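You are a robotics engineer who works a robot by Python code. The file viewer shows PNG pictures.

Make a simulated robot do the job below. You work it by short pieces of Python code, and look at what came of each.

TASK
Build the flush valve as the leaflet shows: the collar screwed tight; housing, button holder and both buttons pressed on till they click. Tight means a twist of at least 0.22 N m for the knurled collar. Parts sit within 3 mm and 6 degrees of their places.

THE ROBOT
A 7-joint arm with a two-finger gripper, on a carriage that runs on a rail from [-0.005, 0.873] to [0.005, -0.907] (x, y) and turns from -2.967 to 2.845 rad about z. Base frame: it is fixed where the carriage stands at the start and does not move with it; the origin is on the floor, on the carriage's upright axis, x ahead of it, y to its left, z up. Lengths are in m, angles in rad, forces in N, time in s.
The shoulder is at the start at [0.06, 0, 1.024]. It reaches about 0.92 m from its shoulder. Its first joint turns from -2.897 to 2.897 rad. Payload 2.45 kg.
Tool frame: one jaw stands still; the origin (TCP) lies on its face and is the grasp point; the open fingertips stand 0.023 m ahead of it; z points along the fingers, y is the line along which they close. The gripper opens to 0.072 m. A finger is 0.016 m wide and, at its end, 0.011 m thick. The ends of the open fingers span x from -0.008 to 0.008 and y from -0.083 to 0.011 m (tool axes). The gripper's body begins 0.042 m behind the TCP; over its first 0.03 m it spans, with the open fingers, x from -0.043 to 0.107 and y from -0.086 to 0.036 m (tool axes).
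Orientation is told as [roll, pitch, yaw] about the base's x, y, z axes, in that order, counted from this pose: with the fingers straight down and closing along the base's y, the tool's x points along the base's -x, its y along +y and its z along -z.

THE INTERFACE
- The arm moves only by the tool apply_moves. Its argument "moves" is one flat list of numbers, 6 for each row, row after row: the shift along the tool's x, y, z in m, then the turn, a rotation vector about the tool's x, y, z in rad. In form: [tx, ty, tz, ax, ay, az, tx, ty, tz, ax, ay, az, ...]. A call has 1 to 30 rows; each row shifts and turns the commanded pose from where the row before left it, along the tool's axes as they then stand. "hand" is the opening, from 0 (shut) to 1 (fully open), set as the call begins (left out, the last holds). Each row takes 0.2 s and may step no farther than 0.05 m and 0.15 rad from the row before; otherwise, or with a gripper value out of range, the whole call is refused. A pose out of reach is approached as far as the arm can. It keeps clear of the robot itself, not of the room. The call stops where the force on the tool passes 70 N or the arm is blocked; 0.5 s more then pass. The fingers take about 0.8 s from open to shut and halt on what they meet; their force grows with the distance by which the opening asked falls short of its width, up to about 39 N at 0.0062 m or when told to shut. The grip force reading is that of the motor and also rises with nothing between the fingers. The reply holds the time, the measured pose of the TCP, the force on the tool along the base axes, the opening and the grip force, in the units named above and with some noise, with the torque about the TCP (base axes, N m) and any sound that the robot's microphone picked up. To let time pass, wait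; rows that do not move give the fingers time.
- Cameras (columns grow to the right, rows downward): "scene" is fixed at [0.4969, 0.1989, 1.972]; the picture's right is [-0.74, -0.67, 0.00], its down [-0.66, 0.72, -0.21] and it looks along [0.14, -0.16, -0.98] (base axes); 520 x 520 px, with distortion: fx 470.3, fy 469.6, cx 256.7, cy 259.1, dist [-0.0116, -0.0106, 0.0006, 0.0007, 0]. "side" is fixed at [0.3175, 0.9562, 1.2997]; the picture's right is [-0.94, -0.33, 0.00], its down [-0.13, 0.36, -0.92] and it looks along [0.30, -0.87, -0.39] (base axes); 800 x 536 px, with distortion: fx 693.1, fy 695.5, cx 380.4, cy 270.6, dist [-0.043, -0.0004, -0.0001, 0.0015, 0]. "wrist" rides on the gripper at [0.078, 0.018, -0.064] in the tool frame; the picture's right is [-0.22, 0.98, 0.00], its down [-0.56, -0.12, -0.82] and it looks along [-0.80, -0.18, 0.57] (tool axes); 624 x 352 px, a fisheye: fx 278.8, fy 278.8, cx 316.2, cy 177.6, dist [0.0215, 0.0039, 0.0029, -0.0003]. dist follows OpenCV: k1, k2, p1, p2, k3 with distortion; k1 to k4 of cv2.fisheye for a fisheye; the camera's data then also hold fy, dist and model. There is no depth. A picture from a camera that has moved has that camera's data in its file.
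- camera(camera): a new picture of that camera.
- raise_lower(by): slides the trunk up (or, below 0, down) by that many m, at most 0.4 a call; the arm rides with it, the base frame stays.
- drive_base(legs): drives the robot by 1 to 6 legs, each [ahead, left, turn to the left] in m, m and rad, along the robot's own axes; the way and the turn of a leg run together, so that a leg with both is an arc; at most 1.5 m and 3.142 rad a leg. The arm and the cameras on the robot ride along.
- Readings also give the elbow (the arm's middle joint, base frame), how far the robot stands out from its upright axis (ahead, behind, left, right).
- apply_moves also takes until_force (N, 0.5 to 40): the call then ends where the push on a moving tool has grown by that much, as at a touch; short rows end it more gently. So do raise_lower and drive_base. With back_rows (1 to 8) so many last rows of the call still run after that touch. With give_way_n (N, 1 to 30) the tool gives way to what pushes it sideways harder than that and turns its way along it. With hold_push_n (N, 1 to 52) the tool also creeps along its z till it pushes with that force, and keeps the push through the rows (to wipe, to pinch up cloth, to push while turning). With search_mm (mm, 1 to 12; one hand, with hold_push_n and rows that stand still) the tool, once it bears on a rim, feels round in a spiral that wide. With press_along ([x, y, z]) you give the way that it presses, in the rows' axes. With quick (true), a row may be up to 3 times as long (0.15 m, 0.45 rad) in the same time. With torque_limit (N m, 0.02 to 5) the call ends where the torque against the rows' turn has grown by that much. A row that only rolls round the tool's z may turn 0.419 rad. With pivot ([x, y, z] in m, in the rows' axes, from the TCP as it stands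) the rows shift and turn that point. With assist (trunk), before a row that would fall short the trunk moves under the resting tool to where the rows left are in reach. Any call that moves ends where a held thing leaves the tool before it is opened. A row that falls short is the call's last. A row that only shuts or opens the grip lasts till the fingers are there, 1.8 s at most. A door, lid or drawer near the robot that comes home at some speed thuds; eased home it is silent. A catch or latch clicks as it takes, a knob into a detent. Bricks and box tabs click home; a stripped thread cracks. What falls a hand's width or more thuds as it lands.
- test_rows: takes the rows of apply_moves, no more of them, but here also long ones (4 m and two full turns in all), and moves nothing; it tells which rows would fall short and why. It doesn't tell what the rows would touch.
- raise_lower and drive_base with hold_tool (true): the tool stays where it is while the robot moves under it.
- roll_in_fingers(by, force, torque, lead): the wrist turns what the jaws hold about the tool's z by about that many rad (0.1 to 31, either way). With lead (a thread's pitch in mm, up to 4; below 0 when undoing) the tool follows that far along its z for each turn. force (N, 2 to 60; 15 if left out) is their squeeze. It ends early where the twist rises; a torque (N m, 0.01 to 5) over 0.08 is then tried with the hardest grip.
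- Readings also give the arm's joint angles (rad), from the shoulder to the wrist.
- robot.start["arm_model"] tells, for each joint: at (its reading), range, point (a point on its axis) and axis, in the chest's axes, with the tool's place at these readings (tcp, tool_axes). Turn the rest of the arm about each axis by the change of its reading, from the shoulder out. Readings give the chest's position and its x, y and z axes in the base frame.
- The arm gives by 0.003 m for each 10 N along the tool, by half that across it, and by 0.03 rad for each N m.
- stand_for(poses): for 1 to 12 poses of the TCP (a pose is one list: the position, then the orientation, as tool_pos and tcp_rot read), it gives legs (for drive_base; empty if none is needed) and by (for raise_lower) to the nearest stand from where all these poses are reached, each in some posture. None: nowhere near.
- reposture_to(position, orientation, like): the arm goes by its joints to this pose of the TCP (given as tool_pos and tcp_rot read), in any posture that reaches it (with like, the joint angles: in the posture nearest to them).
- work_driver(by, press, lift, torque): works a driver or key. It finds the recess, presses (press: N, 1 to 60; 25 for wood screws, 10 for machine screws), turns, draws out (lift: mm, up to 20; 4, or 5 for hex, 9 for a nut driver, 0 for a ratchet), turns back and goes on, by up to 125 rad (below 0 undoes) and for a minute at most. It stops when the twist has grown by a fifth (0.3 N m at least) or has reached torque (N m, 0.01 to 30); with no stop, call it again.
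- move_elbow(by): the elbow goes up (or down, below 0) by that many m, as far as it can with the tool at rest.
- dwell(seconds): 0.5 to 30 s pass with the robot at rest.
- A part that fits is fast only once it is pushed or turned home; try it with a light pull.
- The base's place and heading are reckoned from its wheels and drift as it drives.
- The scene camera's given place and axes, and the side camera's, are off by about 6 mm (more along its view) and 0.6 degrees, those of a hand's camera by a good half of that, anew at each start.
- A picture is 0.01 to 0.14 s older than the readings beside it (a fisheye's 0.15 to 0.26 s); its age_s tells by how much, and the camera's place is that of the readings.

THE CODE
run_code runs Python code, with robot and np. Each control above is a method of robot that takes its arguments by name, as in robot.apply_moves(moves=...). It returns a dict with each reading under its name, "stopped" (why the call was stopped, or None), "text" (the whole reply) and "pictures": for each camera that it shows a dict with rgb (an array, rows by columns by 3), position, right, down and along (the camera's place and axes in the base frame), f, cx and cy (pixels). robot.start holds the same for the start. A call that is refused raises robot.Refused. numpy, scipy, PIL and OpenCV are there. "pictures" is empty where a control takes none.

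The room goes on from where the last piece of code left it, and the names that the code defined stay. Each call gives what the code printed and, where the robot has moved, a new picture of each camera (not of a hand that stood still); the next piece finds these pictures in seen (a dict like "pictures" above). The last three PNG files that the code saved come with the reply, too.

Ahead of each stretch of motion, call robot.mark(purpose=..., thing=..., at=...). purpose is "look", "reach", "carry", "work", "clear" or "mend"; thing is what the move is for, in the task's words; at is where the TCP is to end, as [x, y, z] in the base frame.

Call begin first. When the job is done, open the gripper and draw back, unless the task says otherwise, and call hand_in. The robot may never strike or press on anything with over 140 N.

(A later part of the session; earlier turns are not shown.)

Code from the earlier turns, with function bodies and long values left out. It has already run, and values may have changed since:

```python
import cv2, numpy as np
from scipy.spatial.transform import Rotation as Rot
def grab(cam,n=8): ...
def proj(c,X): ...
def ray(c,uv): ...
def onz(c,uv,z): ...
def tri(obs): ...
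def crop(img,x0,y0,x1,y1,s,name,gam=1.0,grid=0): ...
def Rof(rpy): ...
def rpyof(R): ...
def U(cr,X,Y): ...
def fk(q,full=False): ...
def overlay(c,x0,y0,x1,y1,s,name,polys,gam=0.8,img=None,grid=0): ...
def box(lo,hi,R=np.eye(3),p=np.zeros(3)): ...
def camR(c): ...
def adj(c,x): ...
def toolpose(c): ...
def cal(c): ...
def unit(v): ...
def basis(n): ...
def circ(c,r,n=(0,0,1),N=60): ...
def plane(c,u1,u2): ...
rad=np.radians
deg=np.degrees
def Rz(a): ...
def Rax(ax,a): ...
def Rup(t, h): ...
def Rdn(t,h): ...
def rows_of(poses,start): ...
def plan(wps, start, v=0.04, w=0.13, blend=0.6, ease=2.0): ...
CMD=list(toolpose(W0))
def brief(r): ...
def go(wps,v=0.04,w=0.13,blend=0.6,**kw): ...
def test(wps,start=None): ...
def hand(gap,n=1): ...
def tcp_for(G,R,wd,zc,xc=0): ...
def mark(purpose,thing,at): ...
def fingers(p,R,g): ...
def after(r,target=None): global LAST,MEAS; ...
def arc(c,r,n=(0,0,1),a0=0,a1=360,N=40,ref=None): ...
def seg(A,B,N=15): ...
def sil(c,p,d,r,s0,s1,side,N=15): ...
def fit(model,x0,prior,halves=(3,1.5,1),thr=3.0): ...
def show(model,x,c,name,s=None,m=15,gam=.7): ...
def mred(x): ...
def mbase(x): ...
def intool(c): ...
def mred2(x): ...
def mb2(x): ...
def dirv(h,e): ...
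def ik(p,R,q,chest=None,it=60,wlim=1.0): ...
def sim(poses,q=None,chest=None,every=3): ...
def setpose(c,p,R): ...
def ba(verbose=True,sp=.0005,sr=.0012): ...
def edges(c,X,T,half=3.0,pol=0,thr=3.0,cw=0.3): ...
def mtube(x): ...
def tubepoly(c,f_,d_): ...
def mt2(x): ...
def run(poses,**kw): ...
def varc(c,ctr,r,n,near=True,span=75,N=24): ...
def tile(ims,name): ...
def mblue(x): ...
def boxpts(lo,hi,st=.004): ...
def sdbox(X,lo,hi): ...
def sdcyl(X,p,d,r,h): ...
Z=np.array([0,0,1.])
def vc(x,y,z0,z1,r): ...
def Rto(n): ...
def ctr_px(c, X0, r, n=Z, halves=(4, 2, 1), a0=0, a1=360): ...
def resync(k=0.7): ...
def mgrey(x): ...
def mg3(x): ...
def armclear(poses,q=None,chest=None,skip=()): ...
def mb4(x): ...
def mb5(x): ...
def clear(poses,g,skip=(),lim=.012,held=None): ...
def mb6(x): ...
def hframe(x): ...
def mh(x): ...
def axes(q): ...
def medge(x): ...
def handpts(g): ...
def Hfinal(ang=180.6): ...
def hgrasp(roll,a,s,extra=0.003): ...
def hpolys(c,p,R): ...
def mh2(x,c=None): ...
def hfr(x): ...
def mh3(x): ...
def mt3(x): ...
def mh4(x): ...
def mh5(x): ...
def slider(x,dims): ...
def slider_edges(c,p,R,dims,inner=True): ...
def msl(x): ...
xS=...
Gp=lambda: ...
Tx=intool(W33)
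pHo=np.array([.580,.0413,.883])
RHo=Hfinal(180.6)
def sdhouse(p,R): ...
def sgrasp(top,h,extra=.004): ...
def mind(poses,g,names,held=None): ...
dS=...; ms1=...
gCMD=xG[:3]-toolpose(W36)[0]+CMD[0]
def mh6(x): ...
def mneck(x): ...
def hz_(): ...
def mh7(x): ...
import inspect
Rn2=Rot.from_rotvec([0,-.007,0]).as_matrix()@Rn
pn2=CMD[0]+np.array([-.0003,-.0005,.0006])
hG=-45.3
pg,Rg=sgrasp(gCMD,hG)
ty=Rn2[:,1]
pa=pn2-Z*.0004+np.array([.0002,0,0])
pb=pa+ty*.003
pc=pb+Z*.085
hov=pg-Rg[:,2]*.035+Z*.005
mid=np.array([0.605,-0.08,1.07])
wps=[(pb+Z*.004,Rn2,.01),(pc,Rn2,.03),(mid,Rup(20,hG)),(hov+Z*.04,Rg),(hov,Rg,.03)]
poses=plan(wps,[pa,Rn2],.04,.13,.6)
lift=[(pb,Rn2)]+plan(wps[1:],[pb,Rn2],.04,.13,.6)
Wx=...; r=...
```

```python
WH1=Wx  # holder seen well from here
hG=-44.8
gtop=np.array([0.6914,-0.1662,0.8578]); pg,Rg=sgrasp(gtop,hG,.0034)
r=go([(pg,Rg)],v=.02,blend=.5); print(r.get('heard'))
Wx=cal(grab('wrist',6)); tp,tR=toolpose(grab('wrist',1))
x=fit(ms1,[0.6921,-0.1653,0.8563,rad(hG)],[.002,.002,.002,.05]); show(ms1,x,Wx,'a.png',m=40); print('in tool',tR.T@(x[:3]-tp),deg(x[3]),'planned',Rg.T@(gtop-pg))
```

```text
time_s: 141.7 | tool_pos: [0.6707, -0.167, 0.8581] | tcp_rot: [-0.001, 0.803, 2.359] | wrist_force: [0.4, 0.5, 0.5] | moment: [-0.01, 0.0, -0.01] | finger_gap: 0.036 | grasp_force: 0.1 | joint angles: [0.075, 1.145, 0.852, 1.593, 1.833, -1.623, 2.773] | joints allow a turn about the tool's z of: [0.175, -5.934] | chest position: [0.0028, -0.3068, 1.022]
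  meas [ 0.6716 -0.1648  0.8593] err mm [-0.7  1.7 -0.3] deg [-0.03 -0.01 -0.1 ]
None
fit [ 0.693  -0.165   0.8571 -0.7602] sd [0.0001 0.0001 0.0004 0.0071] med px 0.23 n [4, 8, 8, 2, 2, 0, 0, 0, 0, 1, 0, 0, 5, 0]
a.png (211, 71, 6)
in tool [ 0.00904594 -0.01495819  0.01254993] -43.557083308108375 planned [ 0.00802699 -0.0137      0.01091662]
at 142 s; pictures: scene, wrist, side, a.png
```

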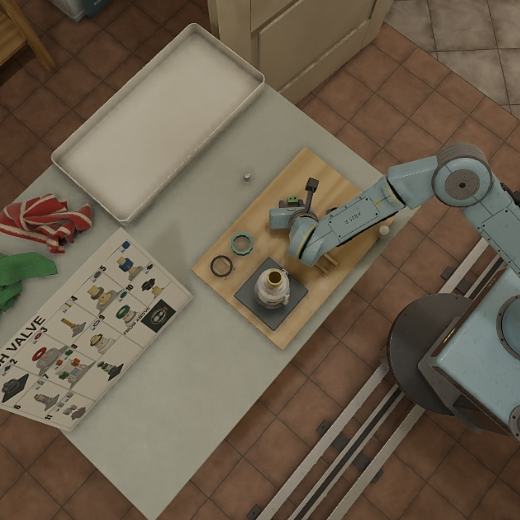

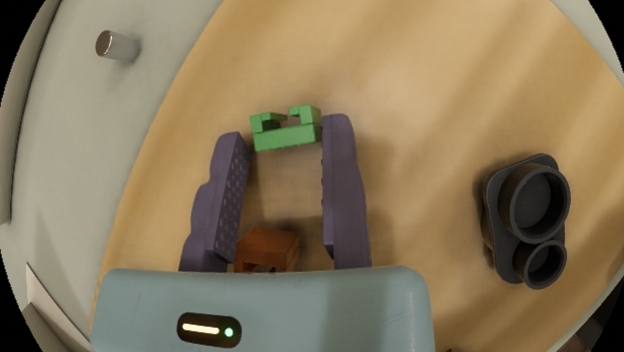

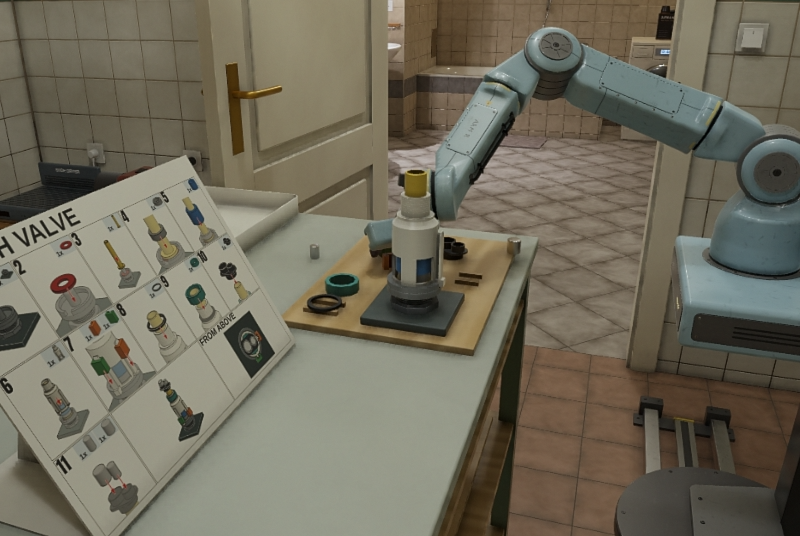

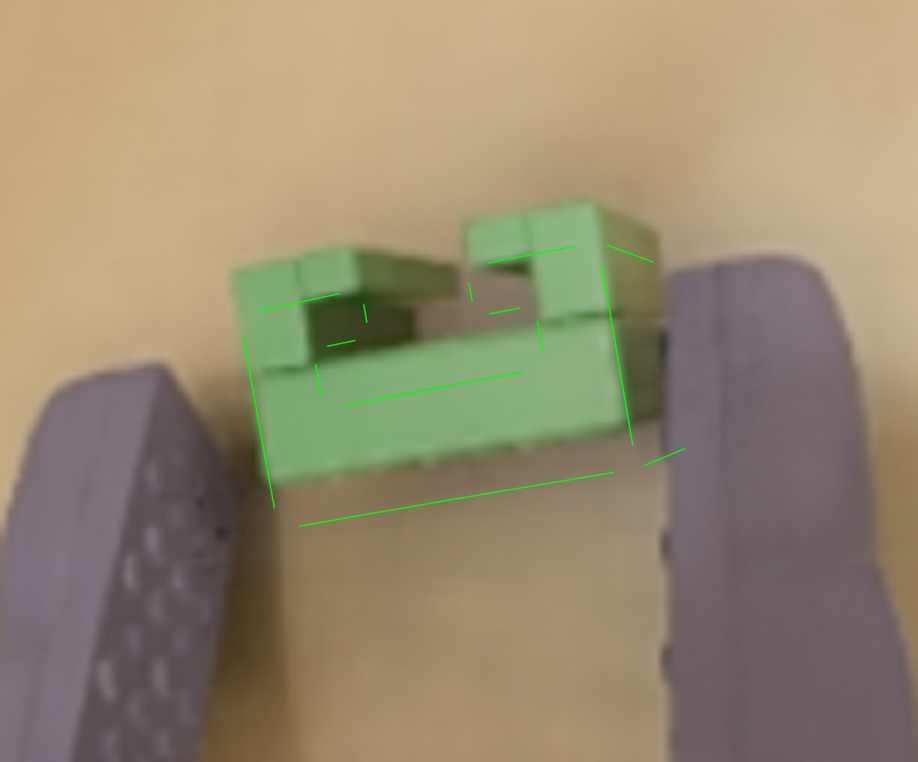

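```python
def wcam(n=6):
    # wrist picture, with the camera placed by the commanded tool pose
    g=grab('wrist',n); c=intool(g); p,R=CMD; d=dict(c)
    d['position']=R@c['position']+p
    for k in ('right','down','along'): d[k]=R@c[k]
    return d
Wx=wcam()
for dx in (0,.002,.004):
    x=fit(ms1,list(gtop+Rz(hG)[:,0]*dx)+[rad(hG)],[.003,.003,.003,.05],halves=(5,3,1.5,1))
show(ms1,x,Wx,'a.png',m=40); print('in tool',Rg.T@(x[:3]-pg),deg(x[3]),'planned',Rg.T@(gtop-pg))
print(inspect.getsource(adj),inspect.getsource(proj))
```

```text
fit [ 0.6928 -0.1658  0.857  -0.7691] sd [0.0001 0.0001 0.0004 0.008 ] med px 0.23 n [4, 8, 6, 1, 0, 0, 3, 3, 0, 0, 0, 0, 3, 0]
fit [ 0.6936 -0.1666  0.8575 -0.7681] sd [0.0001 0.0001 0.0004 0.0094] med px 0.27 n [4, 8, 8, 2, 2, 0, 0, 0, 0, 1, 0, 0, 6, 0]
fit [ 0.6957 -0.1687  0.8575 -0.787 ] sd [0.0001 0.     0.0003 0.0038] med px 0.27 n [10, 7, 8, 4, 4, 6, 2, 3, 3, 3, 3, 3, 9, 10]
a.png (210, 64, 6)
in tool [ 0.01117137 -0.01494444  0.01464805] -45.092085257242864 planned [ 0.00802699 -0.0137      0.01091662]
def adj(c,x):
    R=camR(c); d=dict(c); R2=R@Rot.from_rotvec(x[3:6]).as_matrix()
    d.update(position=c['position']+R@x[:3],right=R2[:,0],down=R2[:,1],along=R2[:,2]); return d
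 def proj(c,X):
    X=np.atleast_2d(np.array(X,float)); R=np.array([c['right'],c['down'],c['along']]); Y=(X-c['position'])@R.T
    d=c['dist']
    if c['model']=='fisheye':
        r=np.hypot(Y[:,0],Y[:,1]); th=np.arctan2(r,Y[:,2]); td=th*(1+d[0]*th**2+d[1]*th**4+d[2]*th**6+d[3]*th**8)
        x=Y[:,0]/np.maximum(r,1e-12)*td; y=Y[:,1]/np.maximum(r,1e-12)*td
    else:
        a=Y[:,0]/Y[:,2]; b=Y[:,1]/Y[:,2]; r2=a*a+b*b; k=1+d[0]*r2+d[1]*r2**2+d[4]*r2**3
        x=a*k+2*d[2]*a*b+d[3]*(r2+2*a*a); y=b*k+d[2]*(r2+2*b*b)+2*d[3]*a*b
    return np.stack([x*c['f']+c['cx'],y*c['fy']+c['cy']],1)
at 142 s; pictures: a.png
```

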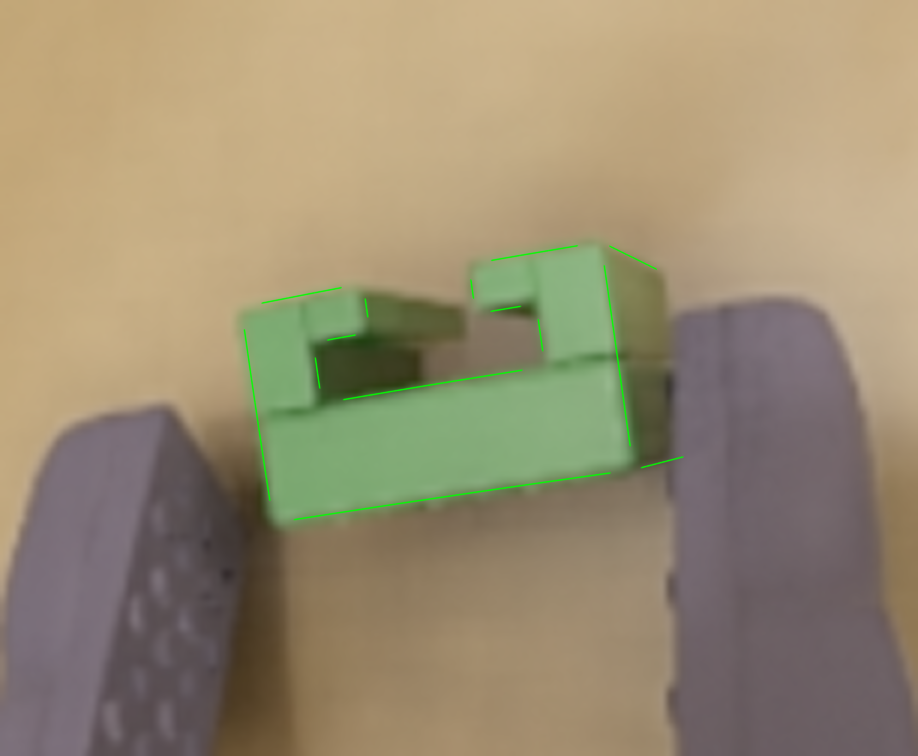

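```python
r=robot.camera(camera='wrist'); print(r['text']); print({k:v for k,v in r['pictures']['wrist'].items() if k!='rgb'})
Wx=wcam()
x=fit(ms1,x,[.003,.003,.003,.05],halves=(5,3,1.5,1)); print(Rg.T@(x[:3]-pg))
Sx=cal(grab('scene',10)); Dx=cal(grab('side',10))
pol=[X for c,(X,T) in slider_edges(Sx,xS[:3],Rz(deg(xS[3])),dS)]+[(X,(255,0,0)) for X in fingers(CMD[0],CMD[1],.036)]
overlay(Sx,262,170,332,240,14,'a.png',pol,.8);
print(toolpose(grab('wrist',1))[0],CMD[0])
```

```text
taken
{'position': array([ 0.6646, -0.1832,  0.9599]), 'right': array([-0.7958, -0.5851, -0.1561]), 'down': array([-0.6051,  0.7785,  0.1667]), 'along': array([ 0.0239,  0.2272, -0.9736]), 'f': 278.8, 'cx': 316.2, 'cy': 177.6, 'fy': 278.8, 'dist': array([ 0.0215,  0.0039,  0.0029, -0.0003]), 'model': 'fisheye', 'age_s': 0.177}
fit [ 0.6958 -0.1687  0.8574 -0.7869] sd [0.0001 0.     0.0003 0.0036] med px 0.29 n [10, 7, 8, 4, 4, 5, 2, 3, 3, 3, 3, 3, 9, 10]
[ 0.01111082 -0.01499361  0.01471843]
[ 0.6715602  -0.16475707  0.85932459] [ 0.67221784 -0.16645874  0.85960919]
at 142 s; pictures: a.png
```

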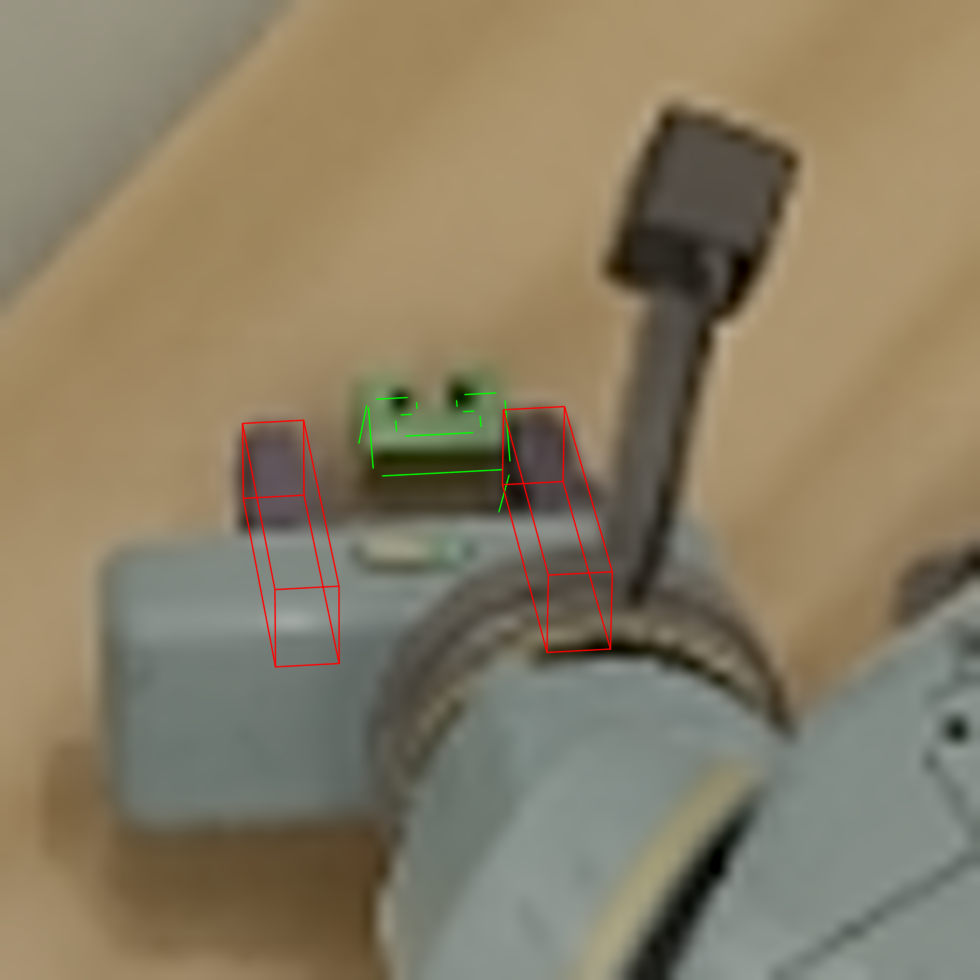

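```python
pg2=pg+Rz(hG)[:,0]*.0038-Rg[:,1]*.0008
mark('reach','green slider',pg2)
r=run([(pg2,Rg)])
r=hand(0); print(r.get('heard'))
def msT(x):  # slider in the tool frame
    return slider_edges(Tx,x[:3],Rot.from_rotvec(x[3:6]).as_matrix()@RS0,dS)
RS0=Rup(46,0).T
Tx=intool(grab('wrist',6))
xT=fit(msT,[.008,-.0122,.011,0,0,0],[.003,.003,.003,.03,.03,.03],halves=(6,3,1.5,1)); show(msT,xT,Tx,'a.png',m=40)
```

```text
time_s: 142.1 | tool_pos: [0.6738, -0.1702, 0.8589] | tcp_rot: [-0.001, 0.803, 2.359] | wrist_force: [-0.3, 0.2, -0.2] | moment: [0.0, -0.01, 0.01] | finger_gap: 0.036 | grasp_force: 0.0 | joint angles: [0.08, 1.145, 0.852, 1.588, 1.827, -1.618, 2.763] | joints allow a turn about the tool's z of: [0.349, -5.934] | chest position: [0.0027, -0.3069, 1.022]
  meas [ 0.6753 -0.1686  0.8592] err mm [-0.2 -0.1 -0.4] deg [-0.01 -0.02 -0.17]
time_s: 142.9 | tool_pos: [0.6742, -0.1697, 0.8584] | tcp_rot: [-0.001, 0.803, 2.359] | wrist_force: [-0.7, 0.3, -0.4] | mean force: [-0.16, 0.14, 0.33] | moment: [-0.02, 0.0, 0.0] | finger_gap: 0.0241 | grasp_force: 39.0 | joint angles: [0.08, 1.147, 0.85, 1.587, 1.826, -1.616, 2.763] | joints allow a turn about the tool's z of: [0.349, -5.934] | chest position: [0.0027, -0.3068, 1.022]
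  meas [ 0.6757 -0.1681  0.8587] err mm [ 0.2  0.4 -0.9] deg [-0.01 -0.01 -0.16]
None
Traceback (most recent call last):
  File "code85", line 9, in <module>
    xT=fit(msT,[.008,-.0122,.011,0,0,0],[.003,.003,.003,.03,.03,.03],halves=(6,3,1.5,1)); show(msT,xT,Tx,'a.png',m=40)
  File "code13", line 32, in fit
    s=least_squares(res,x,x_scale=prior,loss='cauchy',f_scale=2.0 if h>1.4 else 1.0); x=s.x
ValueError: could not broadcast input array from shape (66,) into shape (79,)
at 143 s; pictures: scene, wrist, side
```

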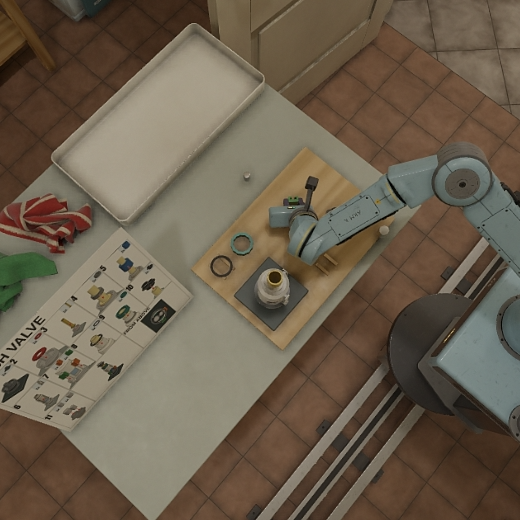

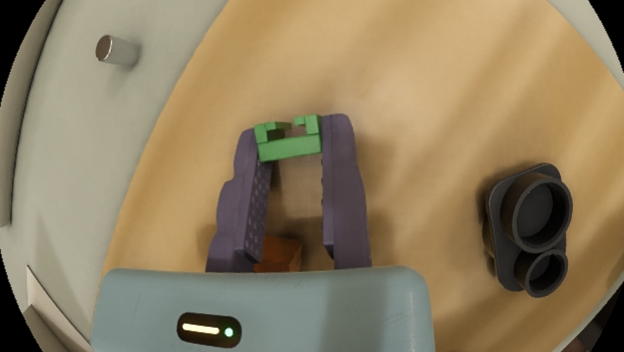

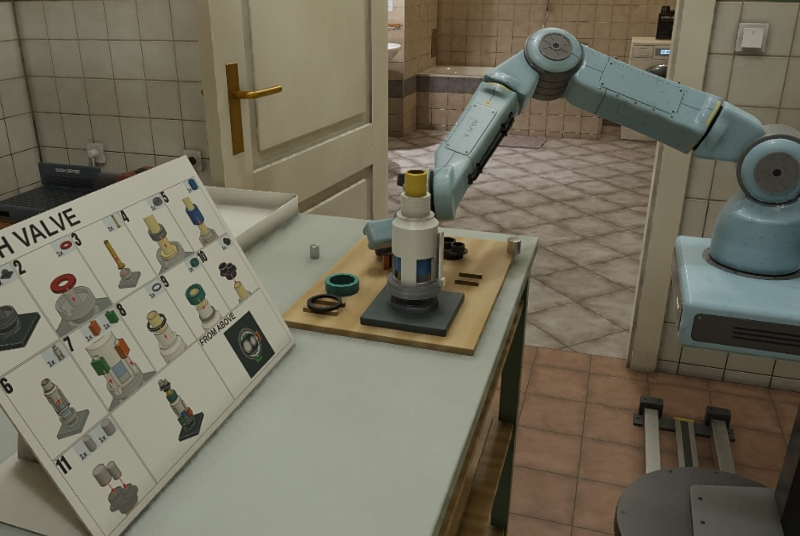

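```python
def msT(x): return slider_edges(Tx,x[:3],Rot.from_rotvec(x[3:6]).as_matrix()@RS0,dS)[:12]
Tx=intool(grab('wrist',6))
xT=fit(msT,[.008,-.0122,.011,0,0,0],[.003,.003,.003,.01,.01,.01],halves=(5,3,1.5,1)); show(msT,xT,Tx,'a.png',m=40)
Sx=cal(grab('scene',10)); Dx=cal(grab('side',10))
overlay(Dx,375,160,465,310,7,'b.png',hpolys(Dx,pHo,RHo),.8); overlay(Sx,243,258,303,318,16,'c.png',hpolys(Sx,pHo,RHo),.8);
```

```text
fit [ 0.0098 -0.013   0.0103  0.0271 -0.0011 -0.0038] sd [0.0003 0.0001 0.0003 0.0137 0.01   0.0108] med px 0.29 n [10, 8, 8, 2, 4, 6, 3, 3, 3, 3, 3, 3]
a.png (213, 73, 6)
at 143 s; pictures: a.png, b.png, c.png
```

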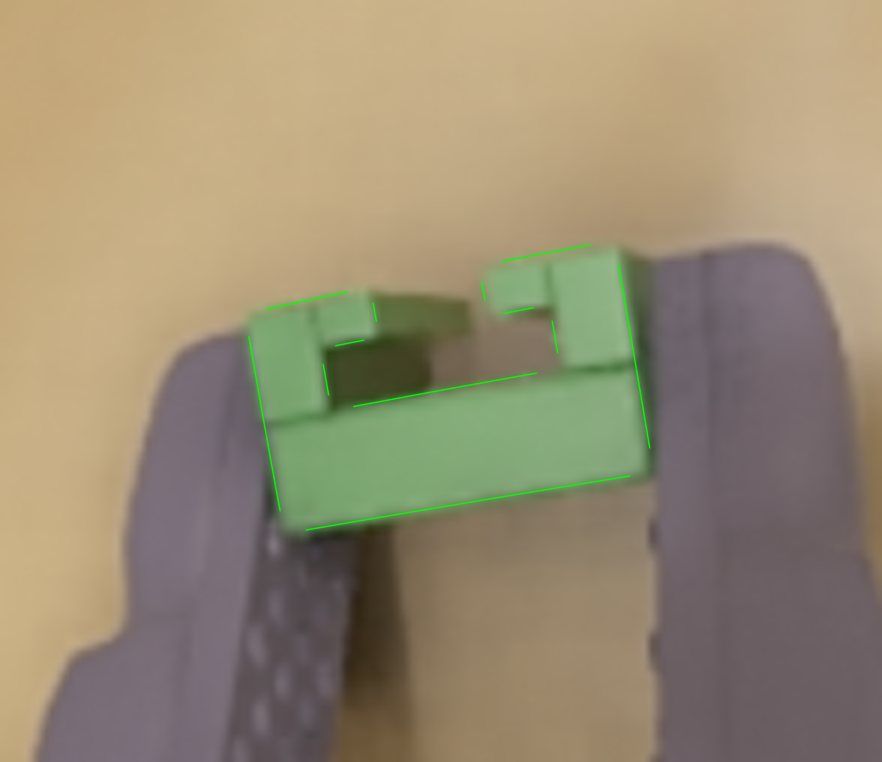

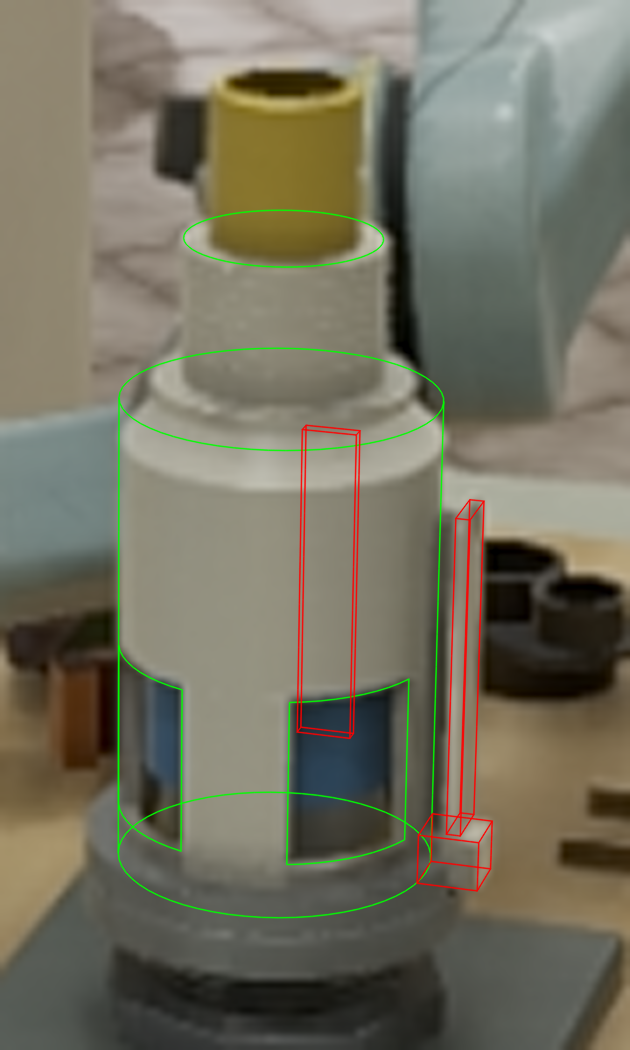

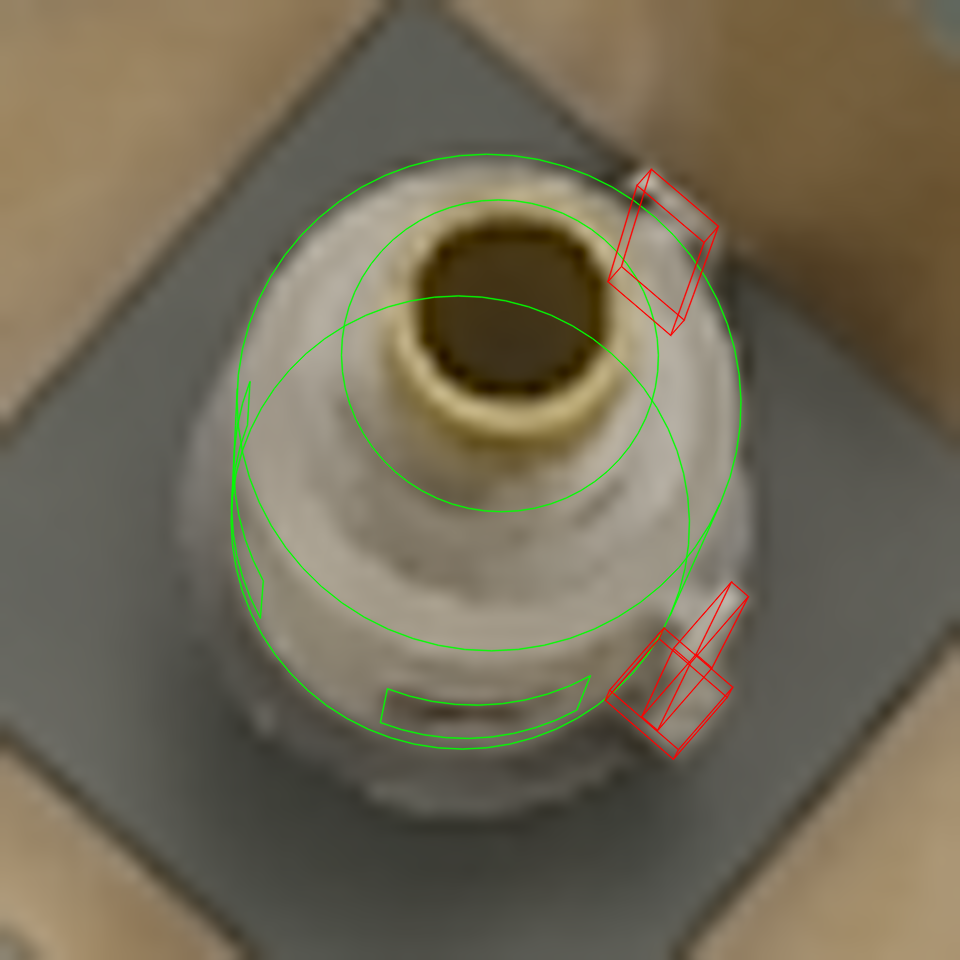

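```python
sT=np.array([.0091,-.0126,.0110]); BC=np.array([.5803,.0428,0])
def rail_pose(h,zbot,sT,Bc=BC,rad_=.0425):
    R=Rup(46,h); top=Bc-Rz(h)[:,0]*rad_+Z*(zbot+.026); return top-R@sT,R
ph,Rh=rail_pose(.6,.973,sT)
heldS=boxpts([-.00725,-.0122,-.026],[.00725,.0122,0],.003)@RS0.T+sT
wps=[(CMD[0]+np.array([0,-.003,.05]),Rg,.03),(np.array([.62,-.16,.965]),Rup(46,-25)),(np.array([.525,-.07,1.01]),Rup(46,-3)),(ph+[-.008,-.012,.006],Rh),(ph,Rh,.012)]
poses=plan(wps,CMD,.04,.13,.6)
clear(poses,.024,held=heldS,lim=.02,skip=('green',)); armclear(poses); q=sim(poses)
pb_,_=rail_pose(.6,.895,sT); dn=plan([(pb_,Rh)],[ph,Rh],.02); clear(dn,.034,lim=.02); armclear(dn,q); sim(dn,q); test(wps+[(pb_,Rh)])
```

```text
{'fix-board': (14.2, 0), 'mov-board': (14.2, 0), 'mov-orange': (17.7, 0), 'block-orange': (18.0, 0), 'held-board': (8.9, 0), 'mov-housing': (9.7, 13), 'held-housing': (1.7, 13), 'fix-housing': (9.1, 13), 'held-tube': (19.6, 13)} 14
arm {'housing': (0.021, 0)} [-0.04  0.85  1.14  1.94  1.75 -1.45  2.43]
0 [ 0.08  1.12  0.84  1.59  1.84 -1.6   2.75] err 0.0 dq 0.02 elbow [ 0.44 -0.    0.15]
3 [ 0.15  0.96  0.91  1.75  1.83 -1.52  2.63] err 0.0 dq 0.1 elbow [ 0.41 -0.02  0.21]
6 [ 0.24  0.82  1.08  2.01  1.72 -1.4   2.51] err 0.0 dq 0.07 elbow [ 0.37 -0.04  0.26]
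9 [ 0.15  0.77  1.19  2.08  1.72 -1.39  2.45] err 0.0 dq 0.07 elbow [ 0.36 -0.01  0.28]
12 [-0.03  0.84  1.14  1.94  1.75 -1.45  2.43] err 0.0 dq 0.03 elbow [0.37 0.04 0.26]
13 [-0.04  0.85  1.14  1.94  1.75 -1.45  2.43] err 0.0 dq 0.01 elbow [0.37 0.05 0.26]
{'fix-housing': (2.8, 1), 'mov-housing': (8.0, 1), 'fix-seat': (12.1, 5), 'mov-seat': (14.6, 5), 'cam-housing': (15.9, 5)} 6
arm {} [-0.09  0.98  1.04  1.97  1.6  -1.47  2.59]
0 [-0.04  0.86  1.13  1.94  1.74 -1.45  2.44] err 0.0 dq 0.01 elbow [0.38 0.05 0.25]
3 [-0.08  0.95  1.07  1.97  1.64 -1.46  2.55] err 0.0 dq 0.04 elbow [0.4  0.06 0.22]
5 [-0.09  0.98  1.04  1.97  1.6  -1.47  2.59] err 0.0 dq 0.01 elbow [0.4  0.06 0.21]
every row is in reach
at 143 s; pictures: scene, wrist, side
```

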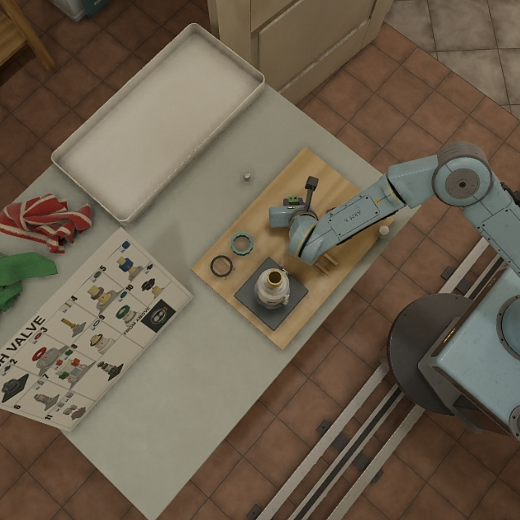

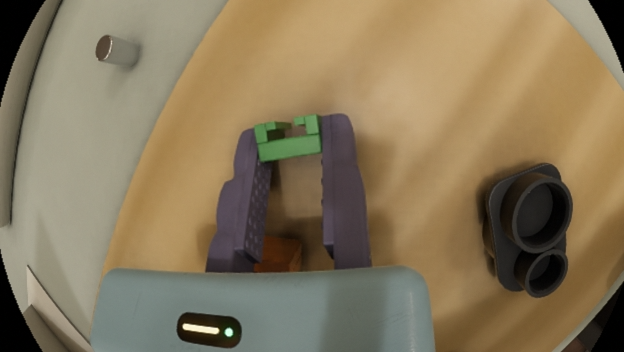

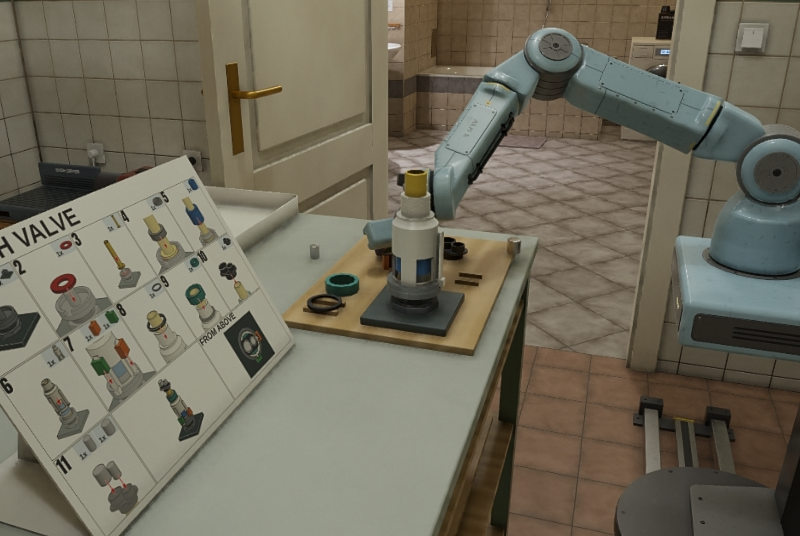

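```python
ph,Rh=rail_pose(.6,.973,sT,rad_=.0445)
wps[-2]=(ph+[-.008,-.012,.006],Rh); wps[-1]=(ph,Rh,.012)
mark('carry','green slider',pb_)
r=run(plan(wps,CMD,.04,.13,.6)+[(ph,Rh)]); print(r.get('heard'))
Wx=wcam(); Sx=cal(grab('scene',10)); Dx=cal(grab('side',10))
def rails(p,R): return [(X,(255,0,0)) for X in box([.039,-.007,.012],[.042,.007,.083],R,p)+box([-.007,.039,.012],[.007,.042,.083],R,p)]
def hring(p): return [circ(p+Z*.093,.0333),circ(p+Z*.106,.0268),circ(p+Z*.136,.0205)]
pC=BC+Z*.883
overlay(Wx,200,30,400,200,6,'a.png',rails(pC,RHo)+hring(pC),.8); crop(Wx,200,30,400,200,6,'b.png',.8); crop(Dx,400,180,500,280,9,'c.png',.8);
```

```text
time_s: 146.1 | tool_pos: [0.5221, 0.0299, 0.999] | tcp_rot: [0.006, 0.804, -3.13] | wrist_force: [0.0, 0.9, 0.8] | moment: [-0.01, 0.04, 0.01] | finger_gap: 0.0241 | grasp_force: 38.4 | joint angles: [-0.026, 0.89, 1.189, 1.939, 1.754, -1.513, 2.449] | joints allow a turn about the tool's z of: [0.524, -5.585] | chest position: [0.0023, -0.3055, 1.0231]
  meas [0.5218 0.0319 0.9993] err mm [ 0.1  2.3 -0.8] deg [-0.16  0.09 -0.2 ]
None
at 146 s; pictures: scene, wrist, side, a.png, b.png, c.png
```

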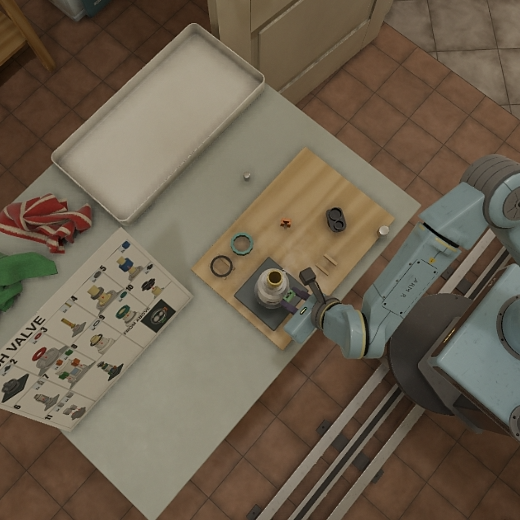

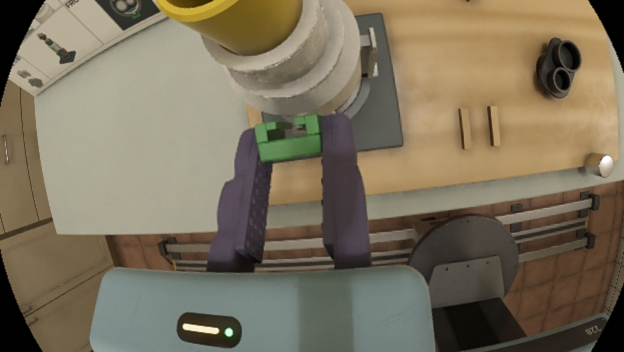

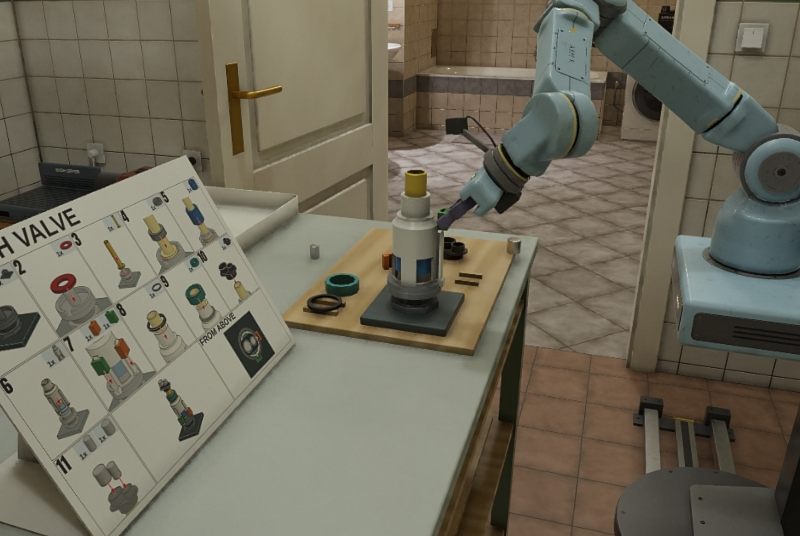

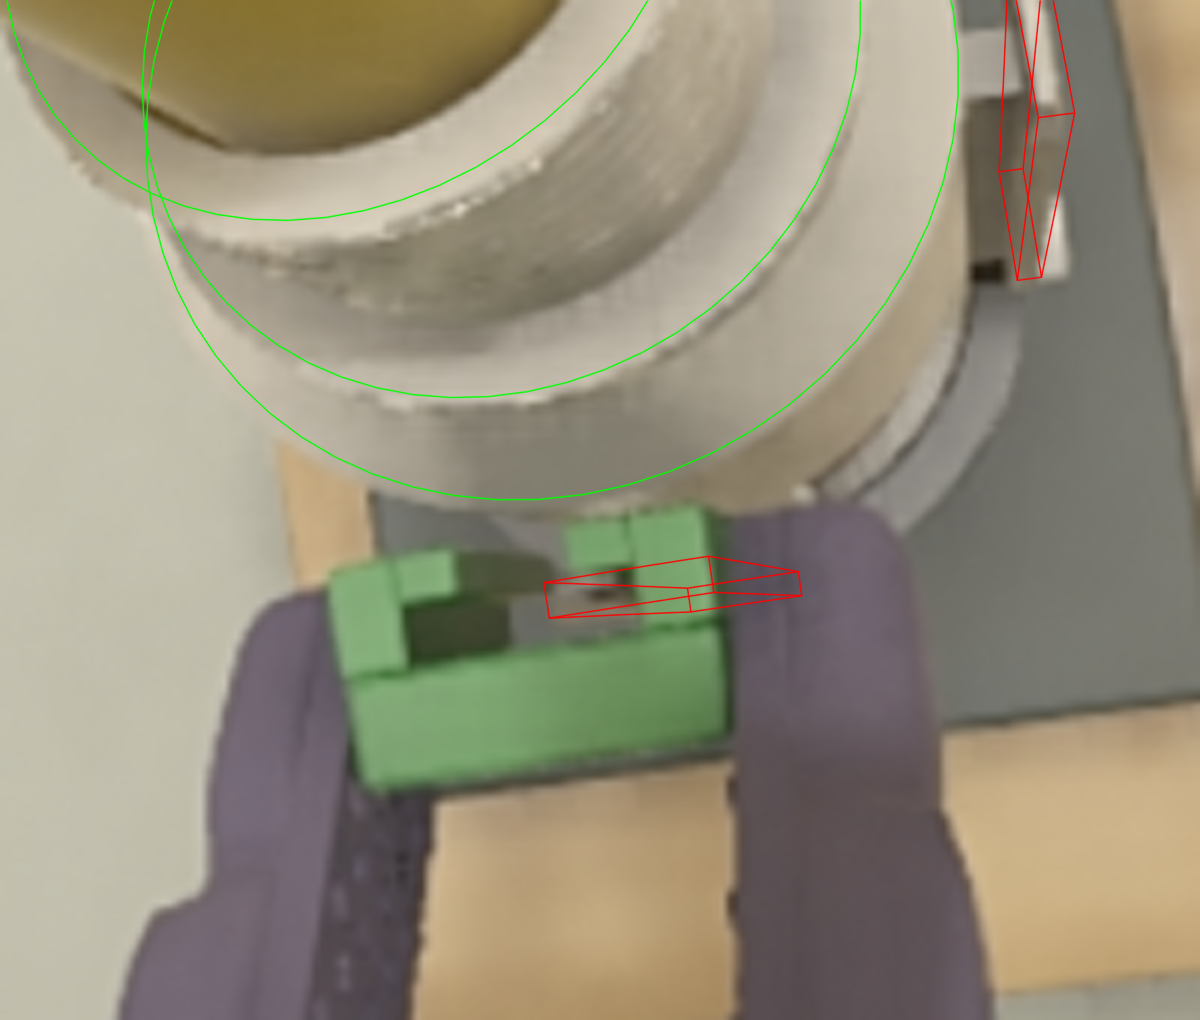

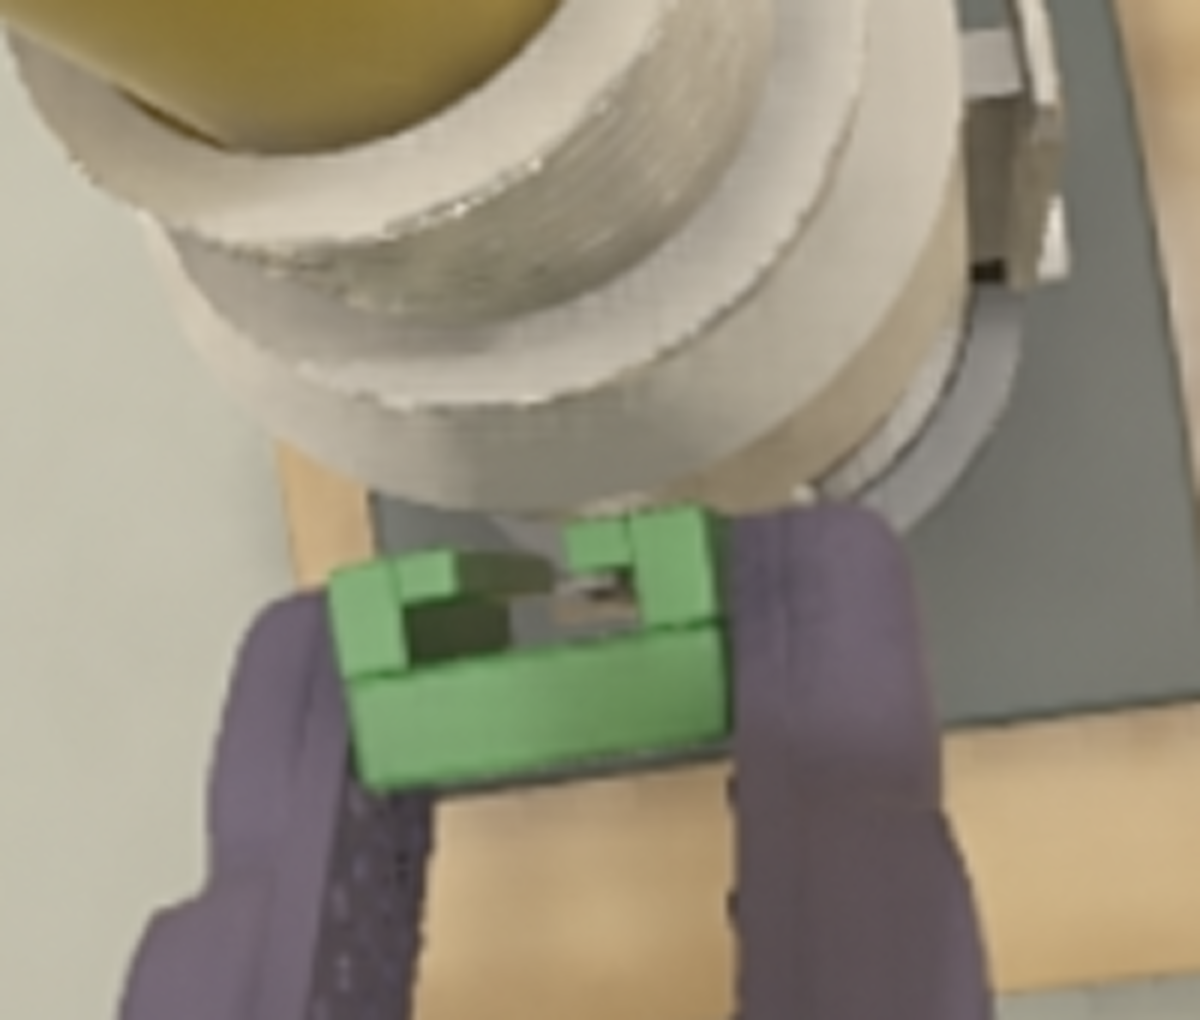

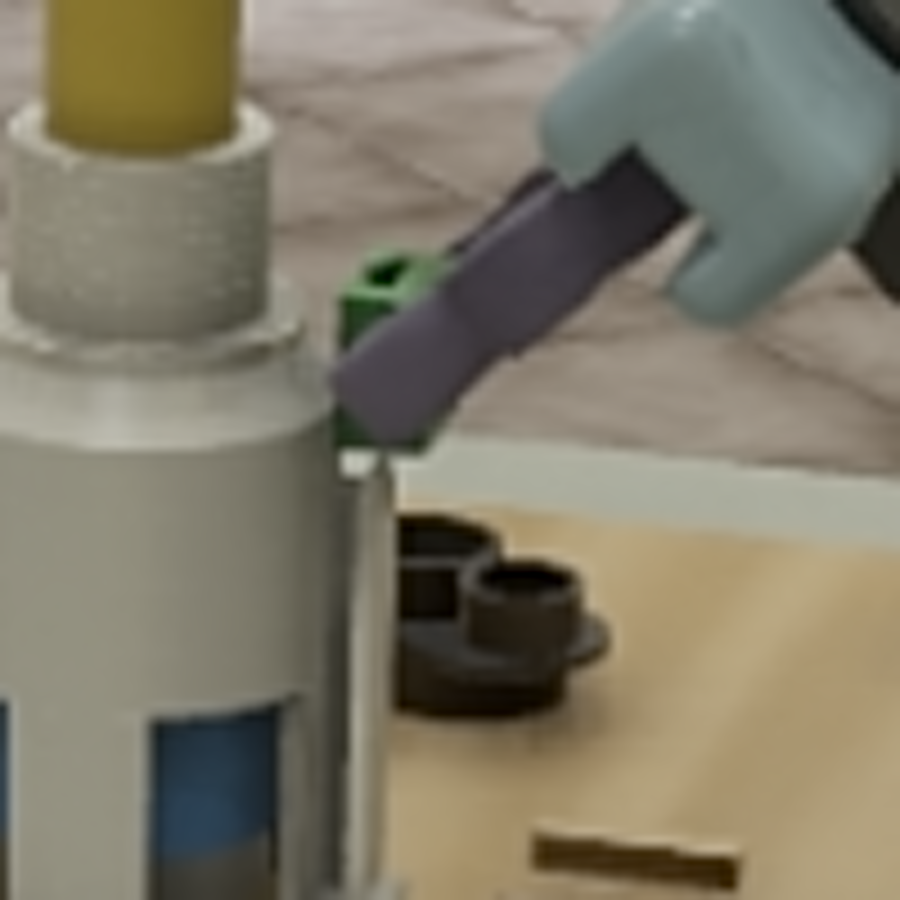

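```python
def mhw(x):
    p=x[:3]; a0=HH+180
    return [(Wx,arc(p+Z*.093,.0333,Z,a0-50,a0-5,20,ref=[1,0,0])),(Wx,arc(p+Z*.093,.0333,Z,a0+25,a0+110,30,ref=[1,0,0])),(Wx,arc(p+Z*.106,x[3],Z,a0-35,a0+90,40,ref=[1,0,0])),(Wx,arc(p+Z*.136,x[4],Z,a0-55,a0+80,40,ref=[1,0,0]))]
HH=.6
xw=fit(mhw,list(pC)+[.0268,.021],[.002,.002,.002,.0005,.0005],halves=(5,3,1.5,1)); show(mhw,xw,Wx,'a.png')
def slot(p,R,z):
    w,d,h,sw,s0,s1,ow=dS
    return np.array([[d/2,w/2,z],[d/2,ow/2,z],[s1,ow/2,z],[s1,sw/2,z],[s0,sw/2,z],[s0,-sw/2,z],[s1,-sw/2,z],[s1,-ow/2,z],[d/2,-ow/2,z],[d/2,-w/2,z],[-d/2,-w/2,z],[-d/2,w/2,z],[d/2,w/2,z]])@R.T+p
def msW(x):
    R=Rot.from_rotvec(x[3:6]).as_matrix()@Rz(HH); p=x[:3]; w,d,h,sw,s0,s1,ow=dS; L=lambda *v:p+R@np.array(v)
    return slider_edges(Wx,p,R,dS)[:12]+[(Wx,seg(L(s0+.0005,sw/2,-h),L(s1-.0005,sw/2,-h),5)),(Wx,seg(L(s1+.0005,ow/2,-h),L(d/2-.0005,ow/2,-h),4)),(Wx,seg(L(d/2,ow/2,-.003),L(d/2,ow/2,-h+.002),10)),(Wx,seg(L(s1,ow/2,-.003),L(s1,ow/2,-h+.002),10))]
xs=fit(msW,list(CMD[0]+CMD[1]@sT)+[0,0,0],[.002,.002,.002,.02,.03,.02],halves=(3,1.5,1)); Rs_=Rot.from_rotvec(xs[3:6]).as_matrix()@Rz(HH)
print('in tool',CMD[1].T@(xs[:3]-CMD[0]),'slot bottom centre',xs[:3]+Rs_@[.002,0,-.026],'rail',xw[:3]+RHo@[.0405,0,.083])
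overlay(Wx,245,100,335,170,13,'b.png',[slot(xs[:3],Rs_,0),(slot(xs[:3],Rs_,-.026),(0,0,255))]+rails(xw[:3],RHo),.7); overlay(Wx,340,10,400,90,13,'c.png',rails(xw[:3],RHo),.7);
```

```text
fit [0.5793 0.0427 0.8848 0.0269 0.0212] sd [0.     0.     0.0002 0.     0.0001] med px 0.18 n [18, 30, 38, 29]
a.png (193, 0, 5)
fit [ 0.5352  0.0423  1.0011  0.0102 -0.0242 -0.0053] sd [0.     0.0001 0.0004 0.003  0.0046 0.0053] med px 0.22 n [9, 7, 7, 4, 4, 7, 0, 0, 3, 3, 3, 3, 5, 4, 10, 7]
in tool [ 0.01017456 -0.01257049  0.00909558] slot bottom centre [0.5378094  0.04257266 0.97515351] rail [0.5388021  0.0422839  0.96779088]
at 146 s; pictures: a.png, b.png, c.png
```

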